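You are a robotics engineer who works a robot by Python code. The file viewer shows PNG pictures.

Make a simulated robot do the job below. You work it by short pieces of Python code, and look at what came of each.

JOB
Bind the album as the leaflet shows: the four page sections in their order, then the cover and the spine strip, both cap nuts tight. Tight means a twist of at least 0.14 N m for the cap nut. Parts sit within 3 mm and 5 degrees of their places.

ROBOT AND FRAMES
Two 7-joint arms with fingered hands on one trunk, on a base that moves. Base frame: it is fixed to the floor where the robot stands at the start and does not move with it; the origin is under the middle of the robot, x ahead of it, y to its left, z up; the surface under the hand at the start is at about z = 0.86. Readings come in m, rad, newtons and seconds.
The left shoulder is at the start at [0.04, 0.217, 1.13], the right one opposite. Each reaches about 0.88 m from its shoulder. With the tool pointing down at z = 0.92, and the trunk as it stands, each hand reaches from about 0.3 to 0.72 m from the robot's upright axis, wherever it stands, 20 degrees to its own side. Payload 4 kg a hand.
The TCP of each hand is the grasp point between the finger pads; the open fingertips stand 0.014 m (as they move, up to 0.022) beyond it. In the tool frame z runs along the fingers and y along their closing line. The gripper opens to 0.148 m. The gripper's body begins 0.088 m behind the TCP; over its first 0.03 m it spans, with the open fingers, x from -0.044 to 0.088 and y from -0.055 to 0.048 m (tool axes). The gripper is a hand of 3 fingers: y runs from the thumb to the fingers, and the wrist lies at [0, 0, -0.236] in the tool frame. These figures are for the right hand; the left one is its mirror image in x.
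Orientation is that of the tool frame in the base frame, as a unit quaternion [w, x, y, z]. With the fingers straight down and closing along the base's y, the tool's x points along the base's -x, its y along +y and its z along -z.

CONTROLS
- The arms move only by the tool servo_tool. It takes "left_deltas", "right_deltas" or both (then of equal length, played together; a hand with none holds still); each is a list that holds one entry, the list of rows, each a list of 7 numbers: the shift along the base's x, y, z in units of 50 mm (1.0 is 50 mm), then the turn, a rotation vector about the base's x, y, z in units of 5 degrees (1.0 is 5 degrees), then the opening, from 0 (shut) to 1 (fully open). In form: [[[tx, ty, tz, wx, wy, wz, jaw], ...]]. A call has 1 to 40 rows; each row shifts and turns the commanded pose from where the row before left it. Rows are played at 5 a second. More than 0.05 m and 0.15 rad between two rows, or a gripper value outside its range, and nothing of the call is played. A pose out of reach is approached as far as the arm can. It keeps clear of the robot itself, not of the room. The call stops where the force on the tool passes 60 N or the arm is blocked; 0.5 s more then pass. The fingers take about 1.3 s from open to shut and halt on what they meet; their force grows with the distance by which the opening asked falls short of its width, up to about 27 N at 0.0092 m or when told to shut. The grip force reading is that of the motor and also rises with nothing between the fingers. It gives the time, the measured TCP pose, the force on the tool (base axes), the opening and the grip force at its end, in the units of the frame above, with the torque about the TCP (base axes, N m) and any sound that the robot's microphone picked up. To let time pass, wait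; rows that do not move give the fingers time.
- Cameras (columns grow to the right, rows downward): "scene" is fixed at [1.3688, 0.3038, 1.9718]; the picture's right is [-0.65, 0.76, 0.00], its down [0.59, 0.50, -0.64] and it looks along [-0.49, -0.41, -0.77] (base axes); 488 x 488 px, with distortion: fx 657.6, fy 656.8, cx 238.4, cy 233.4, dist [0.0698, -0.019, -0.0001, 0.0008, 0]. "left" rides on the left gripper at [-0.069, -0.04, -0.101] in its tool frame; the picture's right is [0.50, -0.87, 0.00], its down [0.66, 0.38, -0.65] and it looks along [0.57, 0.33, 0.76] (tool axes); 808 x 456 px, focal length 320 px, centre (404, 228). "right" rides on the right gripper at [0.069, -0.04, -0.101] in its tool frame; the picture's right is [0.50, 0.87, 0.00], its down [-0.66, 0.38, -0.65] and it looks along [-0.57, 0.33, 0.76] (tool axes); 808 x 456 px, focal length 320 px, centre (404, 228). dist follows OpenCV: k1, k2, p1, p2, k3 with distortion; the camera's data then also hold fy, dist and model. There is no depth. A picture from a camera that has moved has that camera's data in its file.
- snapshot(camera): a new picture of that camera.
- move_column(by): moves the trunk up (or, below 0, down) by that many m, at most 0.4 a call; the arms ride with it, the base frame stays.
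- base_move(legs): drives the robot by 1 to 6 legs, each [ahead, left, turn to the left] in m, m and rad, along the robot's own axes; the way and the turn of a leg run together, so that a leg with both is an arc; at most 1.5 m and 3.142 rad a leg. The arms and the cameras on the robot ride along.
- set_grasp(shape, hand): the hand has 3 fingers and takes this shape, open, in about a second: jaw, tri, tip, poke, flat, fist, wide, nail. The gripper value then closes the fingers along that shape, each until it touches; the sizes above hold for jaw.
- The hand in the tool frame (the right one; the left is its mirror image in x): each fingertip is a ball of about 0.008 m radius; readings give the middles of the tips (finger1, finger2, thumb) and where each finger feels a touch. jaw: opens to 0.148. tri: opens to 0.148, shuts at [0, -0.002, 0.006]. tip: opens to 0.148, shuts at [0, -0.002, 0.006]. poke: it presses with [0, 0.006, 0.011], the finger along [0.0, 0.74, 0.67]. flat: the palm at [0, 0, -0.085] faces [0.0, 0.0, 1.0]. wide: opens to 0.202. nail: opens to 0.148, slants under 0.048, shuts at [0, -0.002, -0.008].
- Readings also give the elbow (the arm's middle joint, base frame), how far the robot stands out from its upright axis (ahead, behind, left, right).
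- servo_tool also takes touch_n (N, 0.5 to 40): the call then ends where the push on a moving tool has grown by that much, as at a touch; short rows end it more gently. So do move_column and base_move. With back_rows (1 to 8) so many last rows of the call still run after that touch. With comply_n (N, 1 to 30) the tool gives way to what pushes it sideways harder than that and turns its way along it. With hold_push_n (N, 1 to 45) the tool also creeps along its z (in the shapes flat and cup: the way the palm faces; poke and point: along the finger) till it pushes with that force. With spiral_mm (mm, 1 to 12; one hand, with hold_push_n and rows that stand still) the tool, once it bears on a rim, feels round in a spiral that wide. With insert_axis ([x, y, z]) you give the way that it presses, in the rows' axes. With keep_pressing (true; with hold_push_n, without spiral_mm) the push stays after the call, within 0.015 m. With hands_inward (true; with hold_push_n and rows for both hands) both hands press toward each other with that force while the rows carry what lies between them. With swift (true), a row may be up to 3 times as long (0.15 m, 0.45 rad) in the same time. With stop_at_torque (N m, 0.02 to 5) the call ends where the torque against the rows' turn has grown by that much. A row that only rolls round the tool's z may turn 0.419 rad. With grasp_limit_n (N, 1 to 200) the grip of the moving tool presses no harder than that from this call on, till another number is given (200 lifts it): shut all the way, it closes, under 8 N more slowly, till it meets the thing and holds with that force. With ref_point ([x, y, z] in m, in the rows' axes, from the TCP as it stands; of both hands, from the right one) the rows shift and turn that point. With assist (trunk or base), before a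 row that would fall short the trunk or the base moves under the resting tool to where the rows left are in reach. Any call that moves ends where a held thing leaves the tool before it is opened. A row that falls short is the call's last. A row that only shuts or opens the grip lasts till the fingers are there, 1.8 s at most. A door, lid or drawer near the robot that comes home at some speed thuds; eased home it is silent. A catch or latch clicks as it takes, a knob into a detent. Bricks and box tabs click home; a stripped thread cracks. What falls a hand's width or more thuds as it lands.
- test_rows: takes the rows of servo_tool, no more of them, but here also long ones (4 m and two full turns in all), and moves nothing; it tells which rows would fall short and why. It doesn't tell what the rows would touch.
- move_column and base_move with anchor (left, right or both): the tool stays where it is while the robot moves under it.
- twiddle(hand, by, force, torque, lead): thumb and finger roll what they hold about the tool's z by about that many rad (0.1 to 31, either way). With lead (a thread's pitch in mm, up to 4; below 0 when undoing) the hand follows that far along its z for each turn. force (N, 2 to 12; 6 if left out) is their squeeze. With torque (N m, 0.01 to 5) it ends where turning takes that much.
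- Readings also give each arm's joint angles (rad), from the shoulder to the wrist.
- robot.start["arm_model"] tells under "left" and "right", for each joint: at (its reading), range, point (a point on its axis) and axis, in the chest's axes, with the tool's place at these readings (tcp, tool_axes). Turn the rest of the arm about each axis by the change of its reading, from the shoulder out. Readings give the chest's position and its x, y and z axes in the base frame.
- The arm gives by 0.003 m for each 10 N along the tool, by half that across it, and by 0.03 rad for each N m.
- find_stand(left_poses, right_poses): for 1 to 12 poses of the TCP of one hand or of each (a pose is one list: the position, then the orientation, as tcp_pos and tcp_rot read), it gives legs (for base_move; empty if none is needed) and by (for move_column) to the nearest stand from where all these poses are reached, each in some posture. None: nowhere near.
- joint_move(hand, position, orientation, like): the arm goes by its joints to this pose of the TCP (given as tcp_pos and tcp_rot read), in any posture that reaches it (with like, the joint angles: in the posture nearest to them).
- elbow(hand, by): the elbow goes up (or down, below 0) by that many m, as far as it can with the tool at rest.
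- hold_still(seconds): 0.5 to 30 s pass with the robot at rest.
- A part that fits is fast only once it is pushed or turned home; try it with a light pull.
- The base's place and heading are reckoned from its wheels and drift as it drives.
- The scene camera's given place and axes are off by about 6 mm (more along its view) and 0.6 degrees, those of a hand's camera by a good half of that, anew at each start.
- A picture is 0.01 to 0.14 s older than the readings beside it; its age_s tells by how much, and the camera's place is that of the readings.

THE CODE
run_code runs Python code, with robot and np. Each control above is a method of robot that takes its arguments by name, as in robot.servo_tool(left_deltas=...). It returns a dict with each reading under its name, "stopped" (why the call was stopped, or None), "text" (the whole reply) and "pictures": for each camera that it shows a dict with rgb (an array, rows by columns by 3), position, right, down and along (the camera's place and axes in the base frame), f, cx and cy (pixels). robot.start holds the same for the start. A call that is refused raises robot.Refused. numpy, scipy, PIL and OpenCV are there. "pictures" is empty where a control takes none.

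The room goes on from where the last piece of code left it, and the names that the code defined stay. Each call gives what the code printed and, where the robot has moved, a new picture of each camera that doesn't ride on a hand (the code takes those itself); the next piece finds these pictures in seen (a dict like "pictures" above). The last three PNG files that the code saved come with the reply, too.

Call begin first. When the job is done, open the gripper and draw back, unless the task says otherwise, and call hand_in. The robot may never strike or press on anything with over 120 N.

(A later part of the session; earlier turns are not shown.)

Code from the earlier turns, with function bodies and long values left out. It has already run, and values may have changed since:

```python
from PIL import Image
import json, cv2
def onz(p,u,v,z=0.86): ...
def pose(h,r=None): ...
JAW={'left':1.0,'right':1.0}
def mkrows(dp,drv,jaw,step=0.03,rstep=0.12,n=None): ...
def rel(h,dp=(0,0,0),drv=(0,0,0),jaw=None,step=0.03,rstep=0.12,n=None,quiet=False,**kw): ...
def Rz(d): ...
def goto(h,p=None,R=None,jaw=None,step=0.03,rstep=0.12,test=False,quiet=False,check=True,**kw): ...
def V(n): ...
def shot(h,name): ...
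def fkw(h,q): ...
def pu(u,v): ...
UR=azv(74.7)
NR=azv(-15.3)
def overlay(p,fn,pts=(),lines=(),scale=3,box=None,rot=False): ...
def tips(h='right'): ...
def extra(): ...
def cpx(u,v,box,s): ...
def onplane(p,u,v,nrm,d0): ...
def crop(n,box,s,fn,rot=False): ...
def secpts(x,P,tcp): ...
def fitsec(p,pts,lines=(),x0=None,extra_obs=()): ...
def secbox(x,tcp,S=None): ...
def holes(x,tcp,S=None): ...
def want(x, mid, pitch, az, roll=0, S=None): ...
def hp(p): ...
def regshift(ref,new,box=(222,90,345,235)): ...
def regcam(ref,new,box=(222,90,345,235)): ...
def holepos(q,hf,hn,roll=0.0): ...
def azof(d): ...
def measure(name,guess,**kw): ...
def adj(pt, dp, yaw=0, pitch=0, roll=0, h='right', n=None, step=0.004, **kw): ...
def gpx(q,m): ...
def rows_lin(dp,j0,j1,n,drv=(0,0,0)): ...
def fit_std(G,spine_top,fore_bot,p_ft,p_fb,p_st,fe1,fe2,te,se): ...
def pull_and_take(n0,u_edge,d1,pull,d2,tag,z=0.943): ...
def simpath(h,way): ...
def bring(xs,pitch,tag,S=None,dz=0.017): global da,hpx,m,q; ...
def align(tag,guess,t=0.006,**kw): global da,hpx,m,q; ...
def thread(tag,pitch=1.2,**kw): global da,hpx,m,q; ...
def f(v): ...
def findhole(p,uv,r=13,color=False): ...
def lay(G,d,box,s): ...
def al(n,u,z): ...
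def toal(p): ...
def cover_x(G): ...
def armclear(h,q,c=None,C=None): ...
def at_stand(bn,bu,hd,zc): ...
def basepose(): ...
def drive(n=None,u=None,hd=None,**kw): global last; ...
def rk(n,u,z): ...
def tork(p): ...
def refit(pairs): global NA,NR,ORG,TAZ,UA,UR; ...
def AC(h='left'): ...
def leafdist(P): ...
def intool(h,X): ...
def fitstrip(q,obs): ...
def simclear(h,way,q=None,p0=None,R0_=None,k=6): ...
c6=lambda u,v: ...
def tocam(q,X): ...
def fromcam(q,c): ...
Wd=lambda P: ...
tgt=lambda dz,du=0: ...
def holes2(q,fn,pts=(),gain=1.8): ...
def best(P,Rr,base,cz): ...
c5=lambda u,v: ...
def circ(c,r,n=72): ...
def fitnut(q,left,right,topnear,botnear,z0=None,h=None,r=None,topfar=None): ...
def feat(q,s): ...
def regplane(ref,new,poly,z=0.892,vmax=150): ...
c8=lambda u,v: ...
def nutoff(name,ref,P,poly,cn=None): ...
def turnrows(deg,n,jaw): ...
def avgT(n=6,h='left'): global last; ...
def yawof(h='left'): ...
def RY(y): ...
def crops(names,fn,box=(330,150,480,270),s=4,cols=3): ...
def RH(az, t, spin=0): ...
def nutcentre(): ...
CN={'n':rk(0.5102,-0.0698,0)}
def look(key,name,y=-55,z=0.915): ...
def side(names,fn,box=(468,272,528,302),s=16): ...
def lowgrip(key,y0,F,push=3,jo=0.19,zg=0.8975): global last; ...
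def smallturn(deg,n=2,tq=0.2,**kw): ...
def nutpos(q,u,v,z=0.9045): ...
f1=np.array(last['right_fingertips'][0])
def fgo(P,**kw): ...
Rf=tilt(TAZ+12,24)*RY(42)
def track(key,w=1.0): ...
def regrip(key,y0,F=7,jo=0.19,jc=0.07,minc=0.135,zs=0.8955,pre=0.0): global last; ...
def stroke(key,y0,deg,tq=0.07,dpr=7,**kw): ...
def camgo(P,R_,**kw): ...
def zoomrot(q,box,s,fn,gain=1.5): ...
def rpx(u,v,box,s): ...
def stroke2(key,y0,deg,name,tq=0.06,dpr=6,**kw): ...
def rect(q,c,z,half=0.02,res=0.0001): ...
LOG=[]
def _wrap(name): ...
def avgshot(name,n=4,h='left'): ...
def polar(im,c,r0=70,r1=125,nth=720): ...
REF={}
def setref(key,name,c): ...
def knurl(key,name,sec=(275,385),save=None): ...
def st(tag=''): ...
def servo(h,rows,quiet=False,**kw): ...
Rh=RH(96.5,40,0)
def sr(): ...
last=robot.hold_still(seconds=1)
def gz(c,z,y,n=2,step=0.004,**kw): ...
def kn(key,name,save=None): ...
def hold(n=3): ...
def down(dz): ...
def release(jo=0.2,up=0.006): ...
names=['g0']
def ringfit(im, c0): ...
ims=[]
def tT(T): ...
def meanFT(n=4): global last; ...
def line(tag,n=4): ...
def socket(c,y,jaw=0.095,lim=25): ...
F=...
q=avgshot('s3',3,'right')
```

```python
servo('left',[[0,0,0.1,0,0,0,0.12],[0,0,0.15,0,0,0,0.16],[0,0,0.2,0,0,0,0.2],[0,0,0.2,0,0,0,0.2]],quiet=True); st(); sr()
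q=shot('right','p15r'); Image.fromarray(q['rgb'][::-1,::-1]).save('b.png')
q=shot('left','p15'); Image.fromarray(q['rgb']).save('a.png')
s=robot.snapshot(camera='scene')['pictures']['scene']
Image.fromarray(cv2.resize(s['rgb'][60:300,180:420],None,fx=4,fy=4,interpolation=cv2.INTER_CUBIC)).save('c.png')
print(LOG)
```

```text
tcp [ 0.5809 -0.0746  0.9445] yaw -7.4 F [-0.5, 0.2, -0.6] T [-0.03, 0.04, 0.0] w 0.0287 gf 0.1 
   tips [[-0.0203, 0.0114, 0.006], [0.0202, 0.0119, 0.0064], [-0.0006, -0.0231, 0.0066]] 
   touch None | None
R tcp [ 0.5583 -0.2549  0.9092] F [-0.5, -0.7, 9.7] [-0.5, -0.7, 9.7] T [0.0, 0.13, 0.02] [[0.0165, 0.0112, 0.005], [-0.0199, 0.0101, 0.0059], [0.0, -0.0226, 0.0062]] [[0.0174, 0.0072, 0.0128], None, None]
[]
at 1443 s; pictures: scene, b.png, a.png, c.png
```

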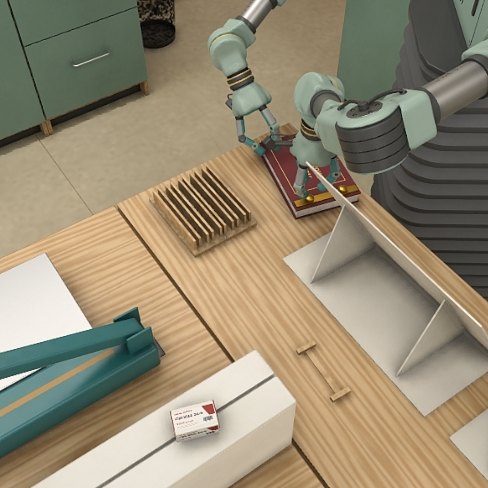

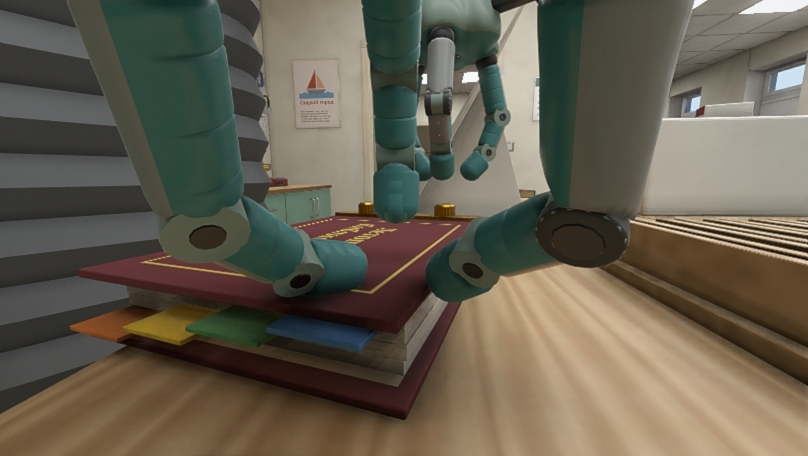

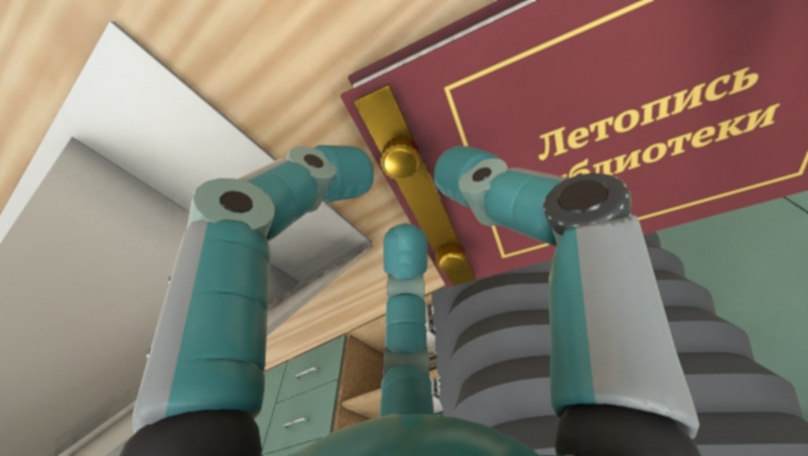

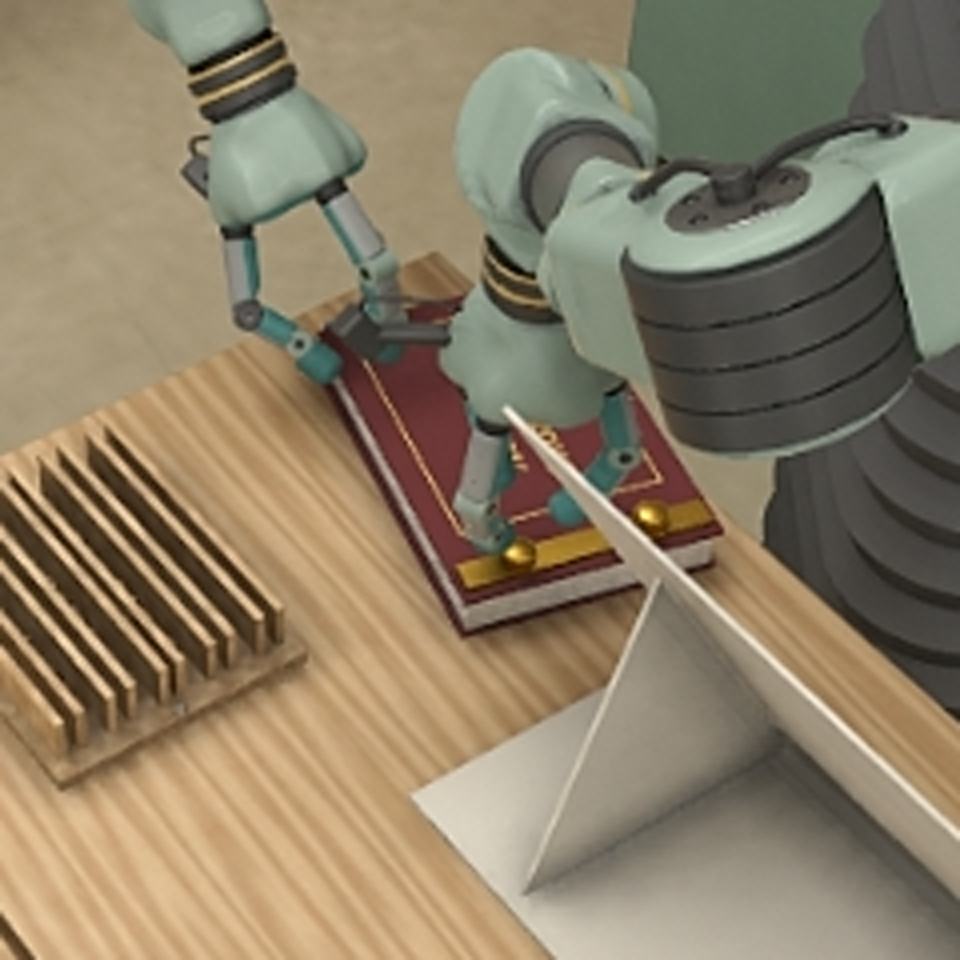

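```python
servo('right',[[0,0,0.15,0,0,0,0.2]]*6,quiet=True); sr()
goto('left',rk(0.55,-0.09,0.99),RY(-50),rstep=0.14,quiet=True); AC()
goto('right',rk(0.555,-0.30,0.985),Rh,jaw=0.9,step=0.015,quiet=True); sr()
q=shot('right','p16r'); Image.fromarray(q['rgb'][::-1,::-1]).save('b.png')
q=shot('left','p16'); Image.fromarray(q['rgb']).save('a.png')
print(f1,[np.round(tT(Rf.apply(v)),3) for v in np.eye(3)])
for t in ([0.0645,0.0375,0.006],[-0.0645,0.0375,0.006],[0,-0.0745,0.006],[0.069,-0.04,-0.101],[0,0,-0.236]): print(tT(Rf.apply(np.array(t)-f1)))
```

```text
R tcp [ 0.5564 -0.2548  0.9509] F [-1.2, -0.5, -0.4] [-1.2, -0.5, -0.4] T [0.02, 0.05, -0.01] [[0.02, 0.0109, 0.0053], [-0.0199, 0.0101, 0.0059], [0.0, -0.0226, 0.0062]] None
clear [0.229 0.167 0.096] tcp [ 0.5488 -0.09    0.9921] [1.707, 0.634, -2.138, 2.227, -2.166, 1.321, -0.59] elbow [0.6671 0.1271 1.3579]
R tcp [ 0.5573 -0.3008  0.984 ] F [-0.3, -0.2, -0.4] [-0.3, -0.2, -0.4] T [-0.03, -0.02, -0.02] [[0.0638, 0.0367, 0.0054], [-0.0647, 0.0363, 0.0054], [0.0002, -0.0747, 0.0062]] None
[0.0636 0.0363 0.0054] [array([-0.67 , -0.654, -0.352]), array([-0.627,  0.752, -0.203]), array([ 0.398,  0.085, -0.914])]
[-0.001  0.    -0.001]
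[0.085 0.085 0.044]
[ 0.112 -0.042  0.044]
[ 0.002 -0.07   0.111]
[-0.031 -0.006  0.25 ]
at 1449 s; pictures: scene, b.png, a.png
```

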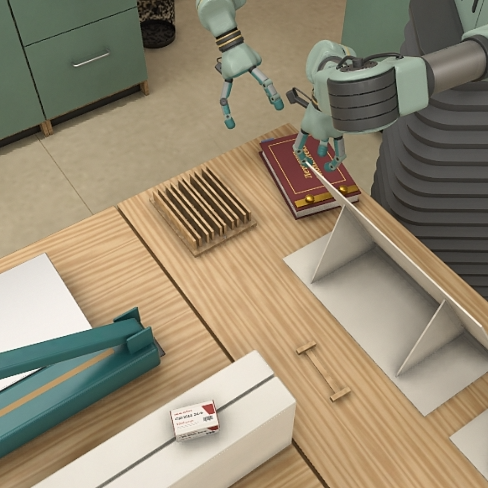

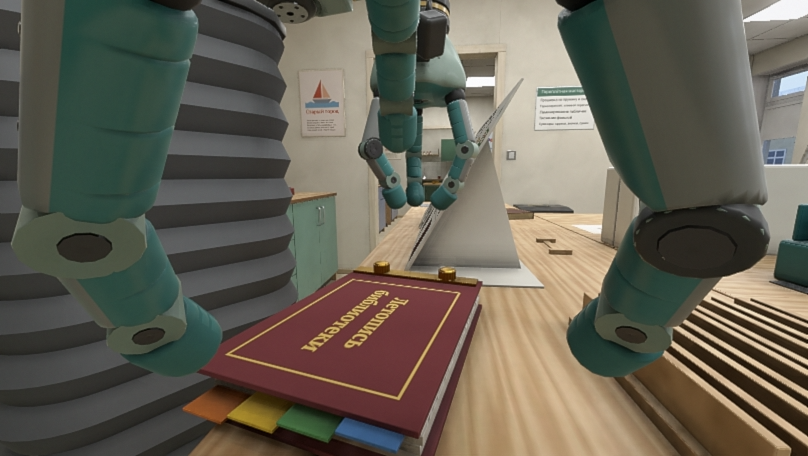

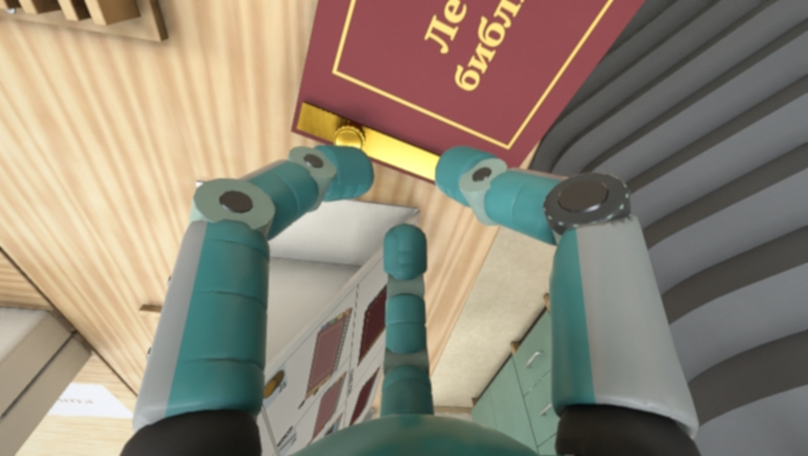

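```python
qr=V('p16r'); ql=V('p16')
def Cr(q,u,v,z=0.892): return tork(onz(q,807-u,455-v,z))[:2]
NF=Cr(qr,200,369); FF=Cr(qr,418,432); FS=Cr(qr,482,282); FS2=tork(onz(ql,292,130,0.892))[:2]
print('near-fore',NF,'far-fore',FF,'far-spine',FS,FS2,'az',np.degrees(np.arctan2(*(FF-NF)[::-1])),np.linalg.norm(FF-NF),np.linalg.norm(FS-FF))
e=(FF-NF)/np.linalg.norm(FF-NF); l=np.array([-e[1],e[0]])
print('centre',(NF+FS)/2)
P0=NF+l*0.045-e*0.025; print('start ball',P0)
for P in (rk(*P0,0.95),rk(*P0,0.8715),rk(0.475,-0.23,0.8715)):
    print(tork(P-Rf.apply(f1))); fgo(P,test=True)
print(last['right_joint angles'], tork(np.array(last['robot x, y, heading'][:2]+[0])), last['stands out'])
```

```text
near-fore [ 0.4289 -0.2556] far-fore [ 0.5644 -0.2892] far-spine [ 0.6187 -0.0745] [ 0.6183 -0.0687] az -13.94239432433492 0.1396319849272423 0.22145286441329418
centre [ 0.5238 -0.165 ]
start ball [ 0.4155 -0.2059]
[ 0.4787 -0.1921  0.9847]
every row is in reach
right fingertips at the last pose, as now bent (base frame): [[0.346, -0.323, 0.95], [0.454, -0.269, 0.996], [0.44, -0.398, 0.996]]
[ 0.4787 -0.1921  0.9062]
every row is in reach
right fingertips at the last pose, as now bent (base frame): [[0.346, -0.323, 0.872], [0.454, -0.269, 0.918], [0.44, -0.398, 0.918]]
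[ 0.5382 -0.2162  0.9062]
every row is in reach
right fingertips at the last pose, as now bent (base frame): [[0.395, -0.364, 0.872], [0.503, -0.31, 0.918], [0.489, -0.439, 0.918]]
[1.426, 0.257, -1.885, 1.045, -1.201, 1.473, -0.099] [ 0.1473 -0.0094  0.    ] [0.661, 0.276, 0.489, 0.359]
at 1449 s; pictures: scene
```

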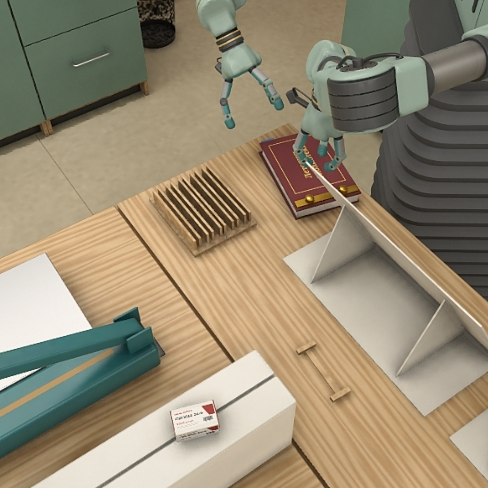

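```python
goto('left',rk(0.61,-0.085,1.03),RY(-12),rstep=0.14,quiet=True); AC()
goto('right',rk(0.48,-0.29,0.99),Rf,step=0.015,rstep=0.1,quiet=True)
fgo(rk(0.397,-0.222,0.94),step=0.015,quiet=True)
fgo(rk(0.397,-0.222,0.905),step=0.01,quiet=True); sr(); print([np.round(tork(t),3) for t in tips()])
q=shot('right','p17r'); Image.fromarray(q['rgb']).save('b.png')
s=robot.snapshot(camera='scene')['pictures']['scene']
Image.fromarray(cv2.resize(s['rgb'][20:260,180:420],None,fx=4,fy=4,interpolation=cv2.INTER_CUBIC)).save('c.png')
```

```text
clear [0.239 0.172 0.082] tcp [ 0.6087 -0.0836  1.0296] [1.745, 0.757, -2.025, 2.098, -2.046, 1.445, -0.258] elbow [0.6663 0.1718 1.3644]
R tcp [ 0.4617 -0.2118  0.9389] F [-0.2, 0.0, 0.1] [-0.2, 0.0, 0.1] T [-0.01, 0.0, 0.03] [[0.0638, 0.0367, 0.0054], [-0.0647, 0.0363, 0.0054], [-0.0002, -0.074, 0.0054]] None
[array([ 0.398, -0.226,  0.904]), array([ 0.484, -0.142,  0.949]), array([ 0.51 , -0.267,  0.949])]
at 1456 s; pictures: scene, b.png, c.png
```

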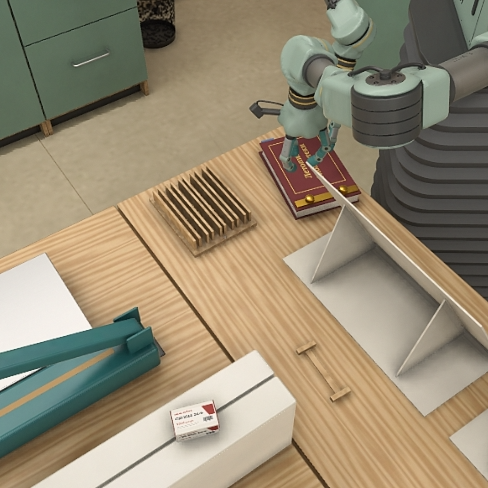

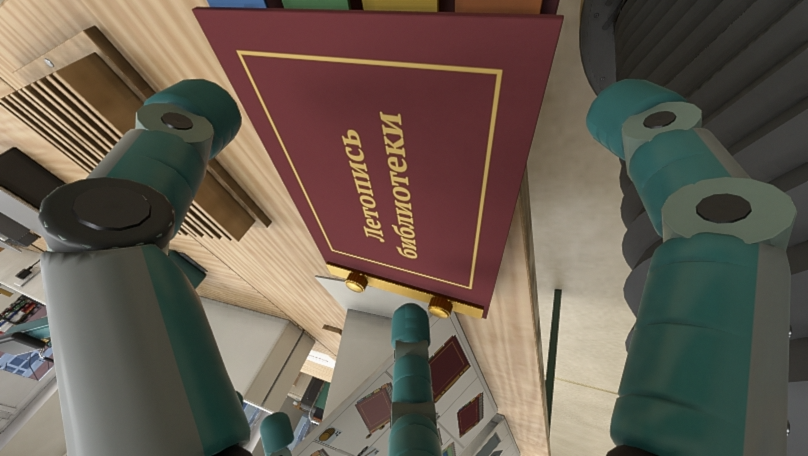

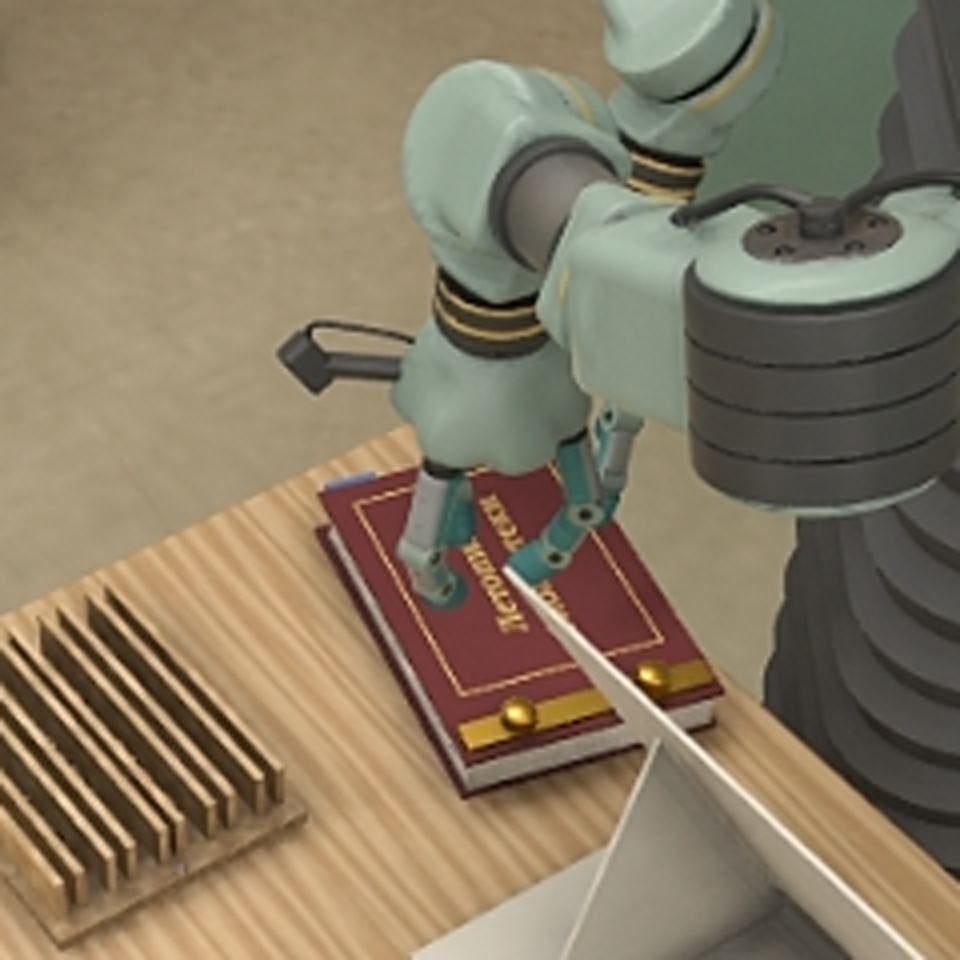

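```python
def albpose(q,pts):
    C=np.array([tork(onz(q,u,v,0.892))[:2] for u,v in pts]) # far-fore, near-fore, near-spine, far-spine
    e=(C[0]-C[1]+C[3]-C[2]); print(np.round(C,4).tolist(),'centre',np.round(C.mean(0),4),'az %.1f'%np.degrees(np.arctan2(e[1],e[0]))); return C
C=albpose(V('p17r'),[(193,9),(563,16),(487,318),(327,263)])
fgo(rk(0.397,-0.222,0.875),step=0.006,quiet=True,touch_n=4); sr(); print(np.round(tork(tips()[0]),4))
fgo(rk(0.43,-0.225,0.875),step=0.004,quiet=True,touch_n=10); sr(); print(np.round(tork(tips()[0]),4))
fgo(rk(0.455,-0.228,0.875),step=0.004,quiet=True,touch_n=10); sr(); print(np.round(tork(tips()[0]),4))
q=shot('right','p18r'); Image.fromarray(q['rgb']).save('b.png')
```

```text
[[0.5588, -0.29], [0.4126, -0.2532], [0.4676, -0.0357], [0.6101, -0.0892]] centre [ 0.5123 -0.167 ] az -17.4
Traceback (most recent call last):
  File "code212", line 5, in <module>
    fgo(rk(0.397,-0.222,0.875),step=0.006,quiet=True,touch_n=4); sr(); print(np.round(tork(tips()[0]),4))
    ~~~^^^^^^^^^^^^^^^^^^^^^^^^^^^^^^^^^^^^^^^^^^^^^^^^^^^^^^^^
  File "code161", line 8, in fgo
    def fgo(P,**kw): return goto('right',np.array(P)-Rf.apply(f1),Rf,**kw)
                            ~~~~^^^^^^^^^^^^^^^^^^^^^^^^^^^^^^^^^^^^^^^^^^
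  File "code12", line 11, in goto
    raise RuntimeError(t['text'])
RuntimeError: right hand would fall short: row 5 (row 5: joint 5 at its end (1 is at the shoulder); short by 0.006 m and 0.0 rad; another posture of the arm reaches the last pose; with assist the robot looks for a place from which the rows are in reach)
right fingertips at the last pose, as now bent (base frame): [[0.324, -0.332, 0.875], [0.432, -0.278, 0.92], [0.418, -0.406, 0.92]]
at 1456 s; pictures: scene
```

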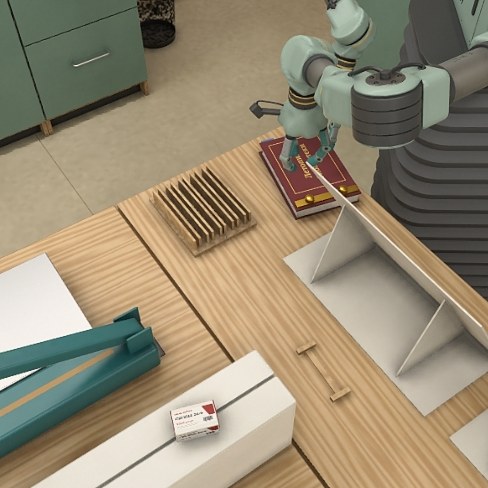

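```python
print(last['right_joint angles'],[j['range'] for j in robot.start['arm_model']['right']['joints']] if 'joints' in robot.start['arm_model']['right'] else robot.start['arm_model']['right'].keys(), tork(np.array(last['right_elbow'])))
for dy in (-15,-8,0,8,15):
    R_=Rz(dy)*Rf
    for P in (rk(0.400,-0.222,0.875),):
        p0,R0_=pose('right'); rows=mkrows(P-R_.apply(f1)-p0,(R_*R0_.inv()).as_rotvec(),0.9,0.006,0.05)+mkrows(0.07*NR,np.zeros(3),0.9,0.006,0.05)
        print(dy,robot.test_rows(right_deltas=[rows])['text'].split('\n')[0])
```

```text
[1.484, 0.271, -2.133, 2.215, -2.826, 1.265, 2.135] dict_keys(['at', 'range', 'point', 'axis', 'slides', 'tcp', 'tool_axes']) [ 0.3047 -0.4714  1.2753]
-15 right hand would fall short: row 4, 5 (row 4: joint 5 at its end (1 is at the shoulder); short by 0.003 m and 0.035 rad; another posture of the arm reaches the last pose; with assist the robot looks for a place from which the rows are in reach)
-8 right hand would fall short: row 4, 5 (row 4: joint 5 at its end (1 is at the shoulder); short by 0.004 m and 0.017 rad; another posture of the arm reaches the last pose; with assist the robot looks for a place from which the rows are in reach)
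0 every row is in reach
8 every row is in reach
15 every row is in reach
at 1456 s; pictures: scene
```

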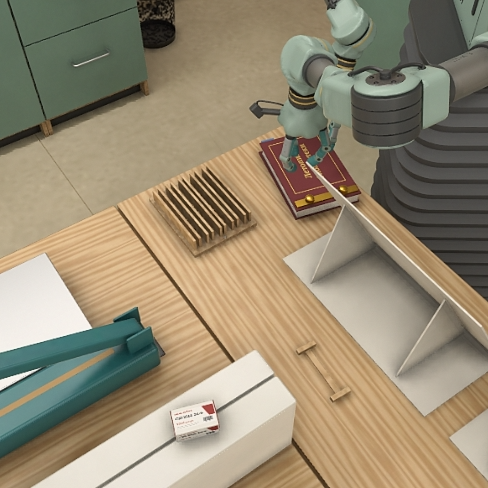

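```python
Rf0=Rf; Rf=Rz(8)*Rf0
fgo(rk(0.400,-0.222,0.876),step=0.006,rstep=0.05,quiet=True,touch_n=4); sr(); print(np.round(tork(tips()[0]),4))
fgo(rk(0.43,-0.225,0.875),step=0.004,quiet=True,touch_n=10); sr(); print(np.round(tork(tips()[0]),4))
fgo(rk(0.455,-0.228,0.875),step=0.004,quiet=True,touch_n=10); sr(); print(np.round(tork(tips()[0]),4))
q=shot('right','p18r'); Image.fromarray(q['rgb']).save('b.png')
```

```text
R tcp [ 0.46   -0.1985  0.9119] F [1.0, -1.1, 0.1] [1.0, -1.1, 0.1] T [0.01, -0.01, 0.01] [[0.0638, 0.0367, 0.0054], [-0.0647, 0.0363, 0.0054], [-0.0002, -0.074, 0.0054]] None
[ 0.399  -0.2208  0.877 ]
R tcp [ 0.4879 -0.2018  0.9091] F [-2.5, 0.7, -0.3] [-2.5, 0.7, -0.3] T [0.03, 0.13, -0.14] [[0.0674, 0.0393, 0.005], [-0.0647, 0.0363, 0.0054], [0.0003, -0.0752, 0.0064]] [[0.0647, 0.0346, 0.009], None, None]
[ 0.4224 -0.2247  0.8731]
R tcp [ 0.5168 -0.2061  0.9091] F [-2.9, -0.1, -0.4] [-2.9, -0.1, -0.4] T [-0.01, 0.12, -0.04] [[0.0641, 0.0383, 0.0062], [-0.0647, 0.0363, 0.0054], [-0.0002, -0.0735, 0.0061]] [[0.061, 0.0324, 0.0093], None, None]
[ 0.4545 -0.2276  0.8734]
at 1462 s; pictures: scene, b.png
```

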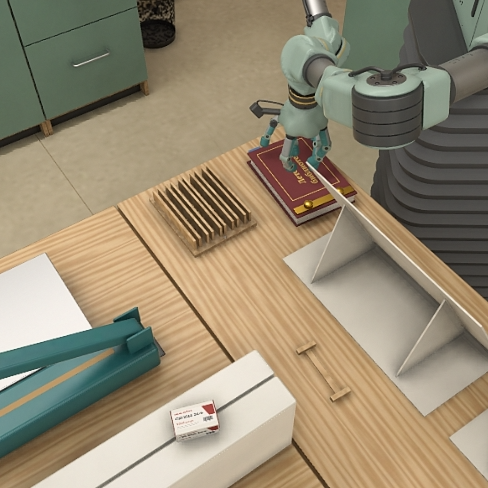

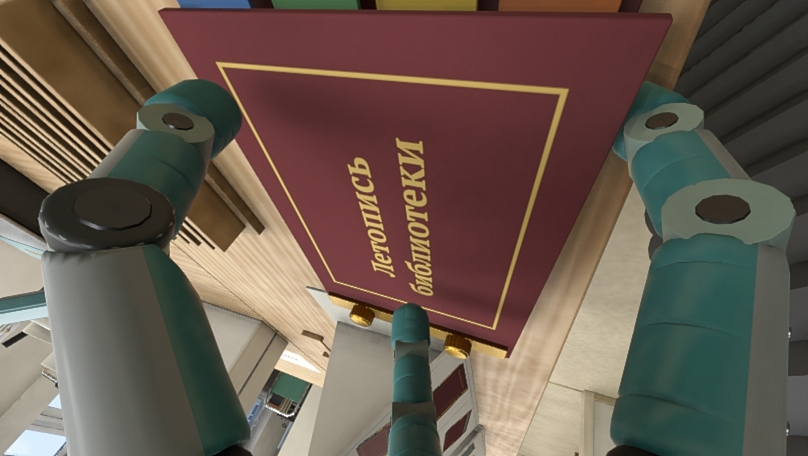

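```python
C=albpose(V('p18r'),[(159,10),(672,13),(509,357),(329,295)])
fgo(rk(0.478,-0.228,0.8755),step=0.004,quiet=True,touch_n=10); sr(); print(np.round(tork(tips()[0]),4))
fgo(rk(0.468,-0.228,0.8765),step=0.004,quiet=True); sr()
q=shot('right','p19r'); Image.fromarray(q['rgb']).save('b.png')
```

```text
[[0.602, -0.278], [0.4534, -0.2632], [0.4762, -0.0417], [0.6251, -0.0685]] centre [ 0.5392 -0.1629] az -8.0
R tcp [ 0.5397 -0.206   0.9089] F [-2.9, -0.9, -1.7] [-2.9, -0.9, -1.7] T [0.01, -0.01, -0.01] [[0.0651, 0.0364, 0.0067], [-0.0647, 0.0363, 0.0054], [-0.0002, -0.0735, 0.0061]] [[0.0612, 0.0316, 0.0072], None, None]
[ 0.4789 -0.23    0.8722]
R tcp [ 0.5292 -0.204   0.9131] F [0.5, 0.4, 0.0] [0.5, 0.4, 0.0] T [0.03, 0.04, 0.0] [[0.063, 0.0376, 0.007], [-0.0647, 0.0363, 0.0054], [-0.0002, -0.0735, 0.0061]] None
at 1465 s; pictures: scene, b.png
```

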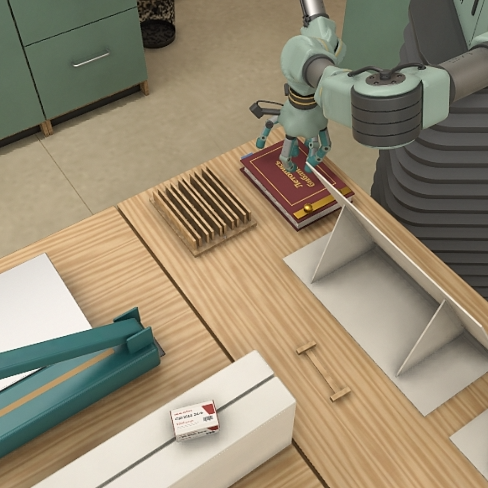

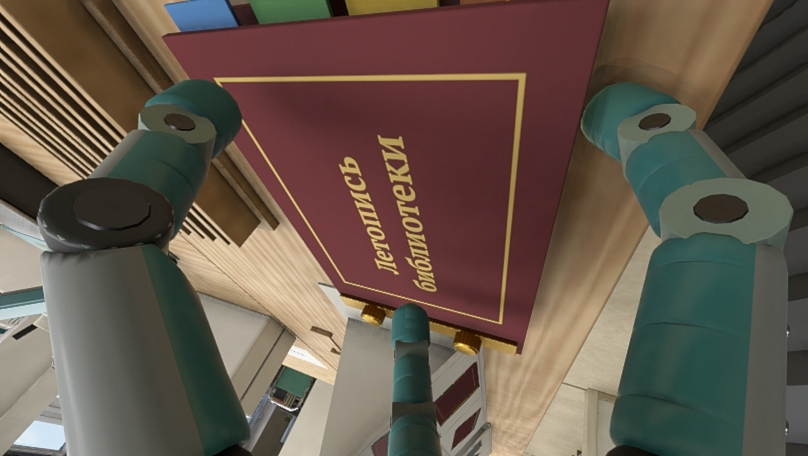

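```python
fgo(rk(0.462,-0.228,0.885),step=0.004,quiet=True)
fgo(rk(0.462,-0.235,0.96),step=0.015,quiet=True)
goto('right',rk(0.53,-0.30,0.995),Rf,step=0.015,quiet=True)
Rc=RH(90,40,0)
goto('right',rk(0.555,-0.31,0.99),Rc,step=0.015,rstep=0.1,quiet=True)
last=robot.set_grasp(shape='wide',hand='right'); JAW['right']=1.0
print(last['right_width'],last['right_fingertips'],[np.round(tork(t),4) for t in tips()])
q=shot('right','p20r'); Image.fromarray(q['rgb'][::-1,::-1]).save('b.png')
```

```text
0.202 [[0.0951, 0.0547, -0.013], [-0.0947, 0.0552, -0.0112], [-0.0015, -0.1073, -0.0128]] [array([ 0.4593, -0.3606,  0.964 ]), array([ 0.5541, -0.2328,  1.0675]), array([ 0.6479, -0.3586,  0.9652])]
at 1473 s; pictures: scene, b.png
```

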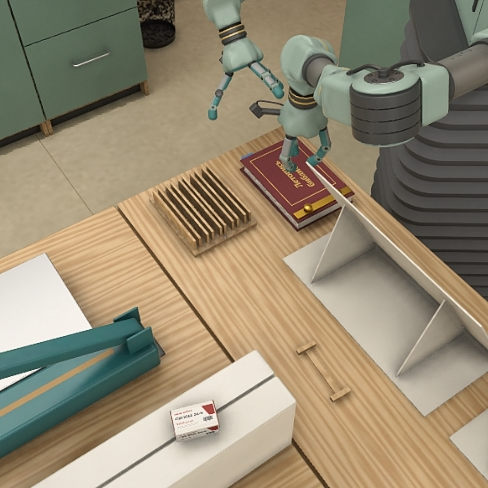

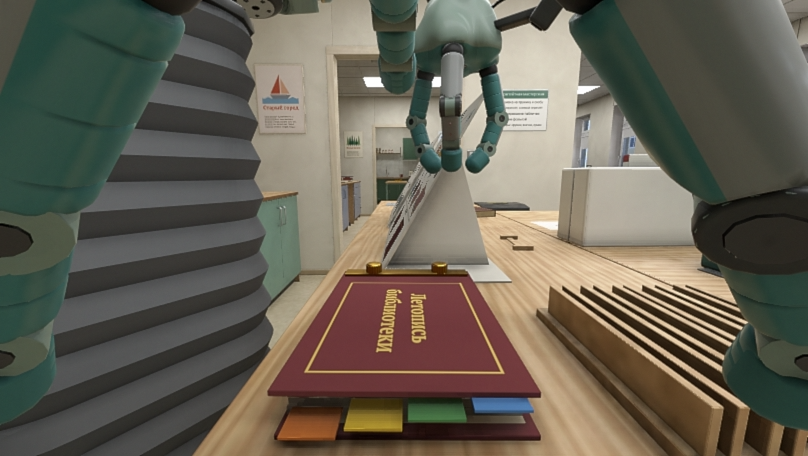

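```python
last=robot.set_grasp(shape='jaw',hand='right'); JAW['right']=1.0
goto('right',rk(0.555,-0.315,0.928),Rc,step=0.012,quiet=True); print([np.round(tork(t),4) for t in tips()])
goto('left',rk(0.503,-0.09,0.98),RY(-25),rstep=0.14,quiet=True); AC()
last=robot.set_grasp(shape='nail',hand='left'); JAW['left']=1.0
servo('left',[[0,0,0,0,0,0,0.2]],quiet=True,grasp_limit_n=8)
goto('left',rk(0.55,-0.075,0.94),RY(-60),rstep=0.14,quiet=True); AC()
q=shot('left','p21'); Image.fromarray(q['rgb']).save('a.png')
q=shot('right','p21r'); Image.fromarray(q['rgb'][::-1,::-1]).save('b.png')
```

```text
[array([ 0.4819, -0.3444,  0.8963]), array([ 0.5541, -0.2498,  0.9768]), array([ 0.6247, -0.3445,  0.898 ])]
clear [0.199 0.168 0.114] tcp [ 0.5057 -0.092   0.9816] [1.609, 0.592, -2.053, 2.321, -2.293, 1.436, -0.023] elbow [0.6697 0.109  1.3243]
clear [0.202 0.129 0.072] tcp [ 0.5502 -0.0733  0.9398] [1.637, 0.632, -2.241, 2.19, -2.264, 1.216, -0.702] elbow [0.6691 0.1296 1.3265]
at 1483 s; pictures: scene, a.png, b.png
```

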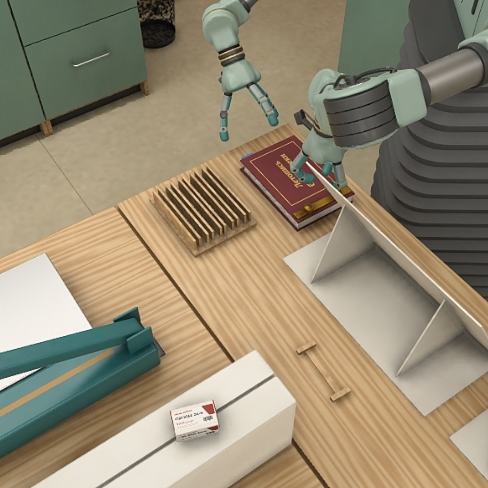

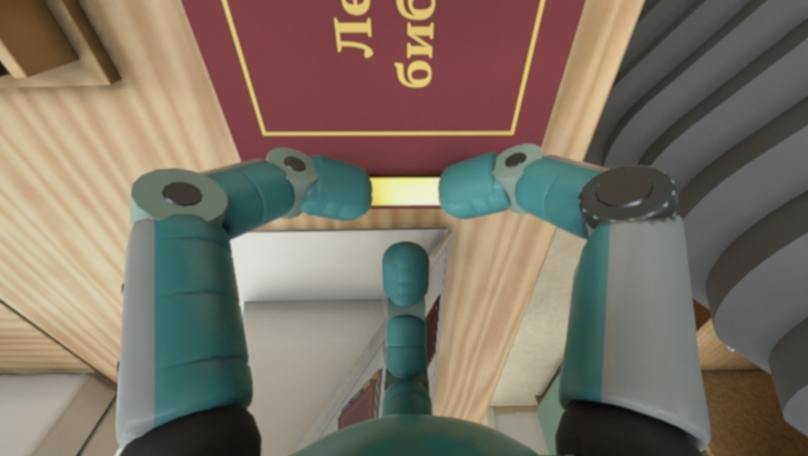

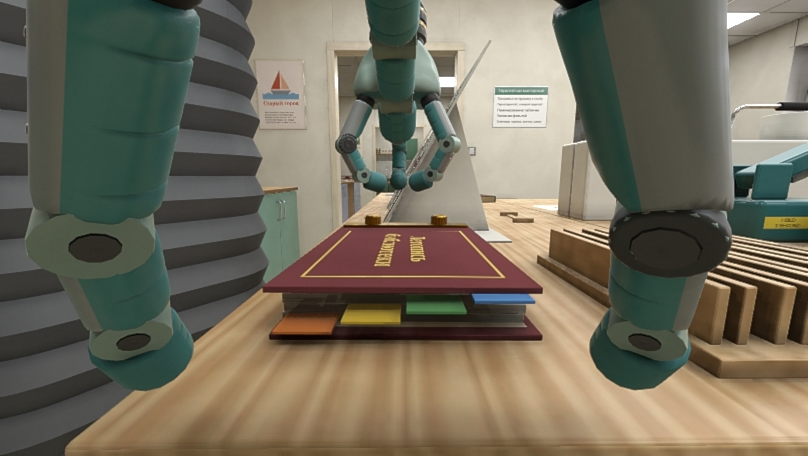

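```python
gz(rk(0.52,-0.062,0),0.925,-60,n=1,step=0.01)
q=shot('left','p22'); Image.fromarray(rect(q,rk(0.52,-0.062,0),0.9045,half=0.04,res=0.0001)).save('a.png'); AC()
```

```text
clear [0.183 0.132 0.069] tcp [ 0.5174 -0.0636  0.9237] [1.574, 0.607, -2.25, 2.267, -2.4, 1.258, -0.569] elbow [0.6679 0.1212 1.3081]
at 1484 s; pictures: scene, a.png
```

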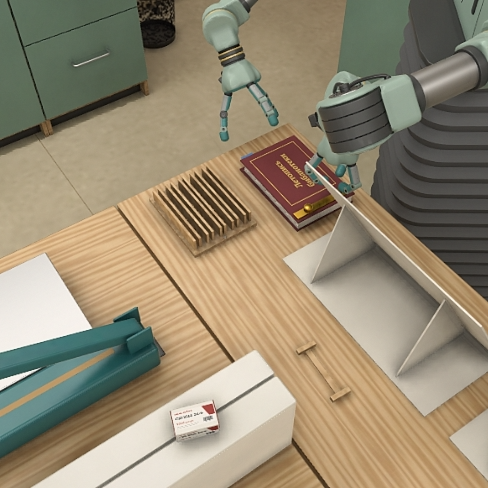

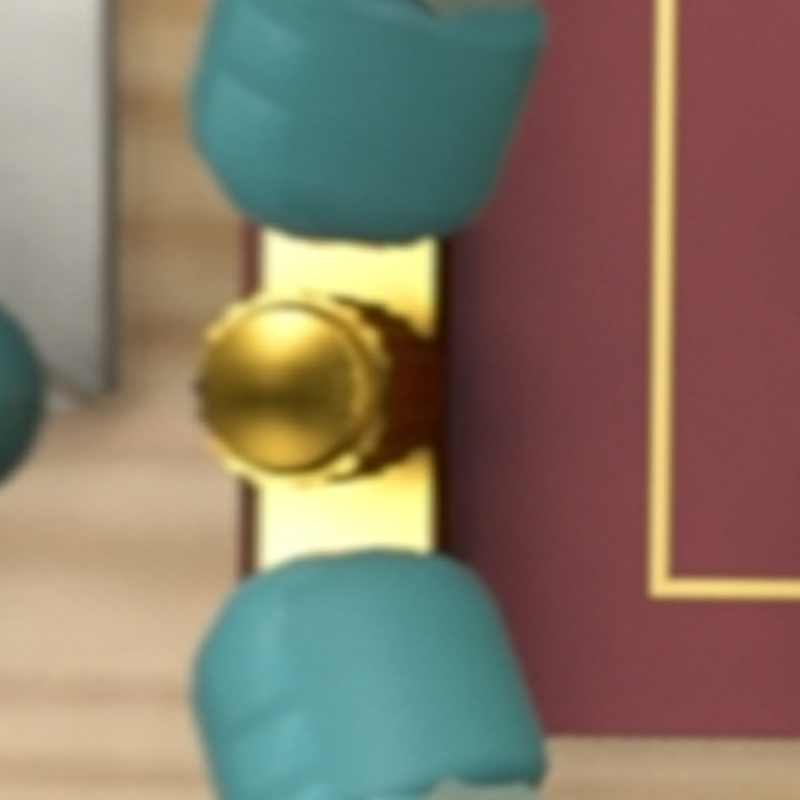

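```python
gz(rk(0.5194,-0.054,0),0.912,-60,n=2,step=0.004,touch_n=3); AC()
gz(rk(0.5194,-0.054,0),0.8985,-60,n=1,step=0.002,touch_n=3); st()
for k in range(3):
    rel('left',-UR*0.0095,step=0.003,quiet=True); st()
    if last['stopped'] or np.linalg.norm(last['left_force'])>9: break
rel('left',UR*0.004+[0,0,0.002],n=2,quiet=True); rel('left',(0,0,0.014),step=0.005,quiet=True); st()
q=shot('left','p23'); Image.fromarray(rect(q,rk(0.55,-0.08,0),0.9045,half=0.08,res=0.0002)).save('a.png'); AC()
```

```text
clear [0.173 0.124 0.058] tcp [ 0.5196 -0.0534  0.9129] [1.546, 0.628, -2.269, 2.271, -2.456, 1.251, -0.555] elbow [0.6684 0.1289 1.2969]
 tcp [ 0.5199 -0.0555  0.897 ] yaw -60.0 F [0.2, 0.7, -0.2] T [-0.01, -0.02, -0.01] w 0.03 gf 0.0 
   tips [[-0.0206, 0.0106, -0.0078], [0.0197, 0.0107, -0.0078], [0.0, -0.0234, -0.0087]] 
   touch None | None
 tcp [ 0.5197 -0.0625  0.8986] yaw -59.9 F [1.1, 4.4, 1.6] T [0.0, 0.03, -0.01] w 0.031 gf 0.0 
   tips [[-0.0206, 0.0106, -0.0078], [0.0232, 0.0125, -0.0072], [0.0, -0.0234, -0.0087]] 
   touch [None, [0.017, 0.0104, -0.007], None] | None
 tcp [ 0.519  -0.0732  0.8963] yaw -59.9 F [0.7, 3.5, 0.4] T [-0.05, 0.0, 0.0] w 0.0295 gf 0.1 
   tips [[-0.0206, 0.0106, -0.0078], [0.0195, 0.0105, -0.0078], [0.0, -0.0234, -0.0087]] 
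   touch [None, [0.014, 0.0092, -0.0085], None] | None
 tcp [ 0.5219 -0.0827  0.8983] yaw -59.9 F [0.6, 3.5, 1.9] T [0.02, -0.01, 0.03] w 0.0302 gf 0.0 
   tips [[-0.0206, 0.0106, -0.0078], [0.0204, 0.0109, -0.0079], [0.0, -0.0234, -0.0087]] 
   touch [None, [0.0147, 0.0091, -0.0069], None] | None
 tcp [ 0.5201 -0.0808  0.9141] yaw -60.0 F [-0.1, 0.4, -0.4] T [-0.01, 0.02, 0.03] w 0.0291 gf 0.0 
   tips [[-0.0206, 0.0106, -0.0078], [0.019, 0.0105, -0.008], [0.0, -0.0234, -0.0087]] 
   touch None | None
clear [0.173 0.124 0.083] tcp [ 0.5201 -0.0808  0.9141] [1.543, 0.569, -2.225, 2.203, -2.377, 1.248, -0.586] elbow [0.6651 0.109  1.2983]
at 1494 s; pictures: scene, a.png
```

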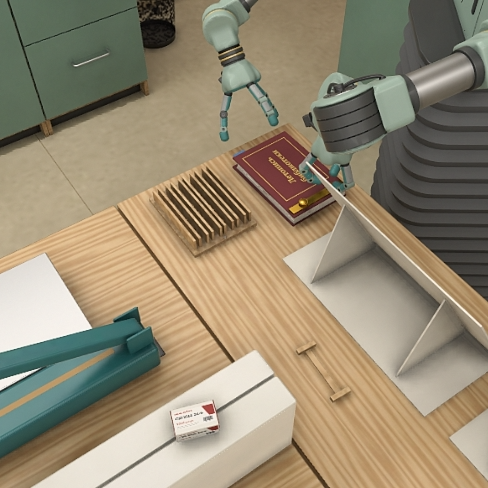

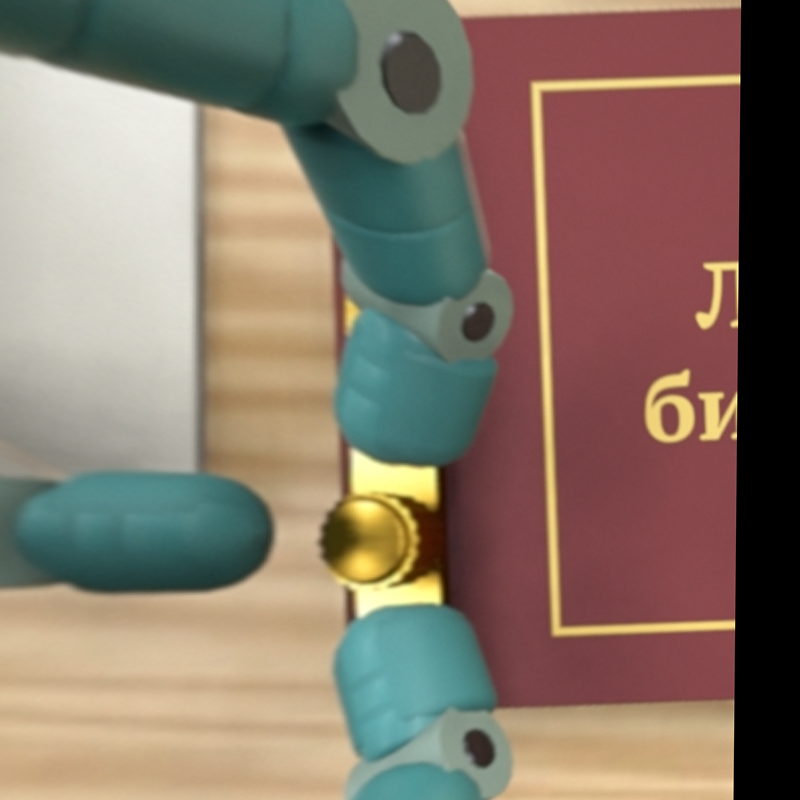

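```python
REF['n']=REF['f']; CN['n']=rk(0.520,-0.074,0); CN['f']=rk(0.598,-0.071,0)
def kn(key,name,save=None,z=0.914):
    if pose('left')[0][2]<0.9095: gz(CN[key],z,yawof(),n=1,step=0.005)
    gz(CN[key],z,-25,step=0.006); avgshot(name,3); ph,pos=knurl(key,name,save=save)
    rr=np.array(V(name)['right'])*[1,1,0]; rr/=np.linalg.norm(rr); CN[key]=(pos+0.0018*rr)*[1,1,0]; return ph
MON={}
def mon(reset=False):
    g=cv2.cvtColor(robot.snapshot(camera='right')['pictures']['right']['rgb'][::-1,::-1].copy(),cv2.COLOR_RGB2GRAY)
    if reset or not MON: MON['t']=g[285:370,240:570].copy(); return np.zeros(2)
    M=cv2.matchTemplate(g[255:400,200:610],MON['t'],cv2.TM_CCOEFF_NORMED); y,x=np.unravel_index(np.argmax(M),M.shape)
    return np.array([x-40,y-30])
def turnsteps(key,deg,d=6,tmax=0.2,n=2,off=np.zeros(3),T0=0.0):
    done=0
    while done<deg-0.5:
        servo('left',turnrows(d,max(1,int(np.ceil(d/4))),JAW['left']),stop_at_torque=0.15,quiet=True,ref_point=[float(x) for x in off]); stp=last['stopped']; done+=d
        F,T=line('t%3d'%done,n); m=mon()
        if np.abs(m).max()>0: print('     album px',m)
        if np.abs(m).max()>6 or np.hypot(T[0],T[1])>0.2 or last['left_width']<0.0152: print('ANOMALY'); release(); return 'anomaly'
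        if stp or T[2]-T0>tmax: return 'torque'
    return 'done'
pn0=kn('n','n0',save='a.png'); mon(True)
off=regrip('n',-10,F=8,jc=0.05); F,T=line('grip',3)
res=turnsteps('n',27,d=4.5,off=off*0.8,tmax=0.17); print(res)
shot('left','n1g'); crops(['n1g'],'b.png',box=(300,130,510,300),s=4,cols=1)
release(); pn1=kn('n','n1',save='c.png')
```

```text
knurl n0 phase 14.3 amp 14.7 match 0.931 pos [ 0.521  -0.0742]
grip: off mm [0. 0.] z 0.8949 F [0.05, 0.62, 4.11] gf 4.4 None [0.156 0.112 0.073]
grip yaw -9.6 z 0.8942 F(n,u,z) [ 0.5 -0.4  5.9] T [-0.075 -0.049  0.003] gf 5.7 w 0.0153 tips r [15.4 14.8 12.7] ang [151.  29. -87.] z [-9.3 -8.9 -9.3] [[-0.0081, 0.0049, -0.0028], [0.0107, 0.0056, -0.0038], None]
t  4 yaw -14.4 z 0.8932 F(n,u,z) [-1.  -1.1  3.5] T [-0.029 -0.088 -0.01 ] gf 5.3 w 0.0137 tips r [12.2 15.  11. ] ang [154.  26. -92.] z [ -9.5  -9.6 -10.1] [[-0.0076, 0.0052, -0.0056], [0.0111, 0.0063, -0.004], None]
     album px [-2 -2]
ANOMALY
anomaly
knurl n1 phase 15.8 amp 11.4 match 0.876 pos [ 0.5227 -0.0715]
at 1511 s; pictures: scene, a.png, b.png, c.png
```

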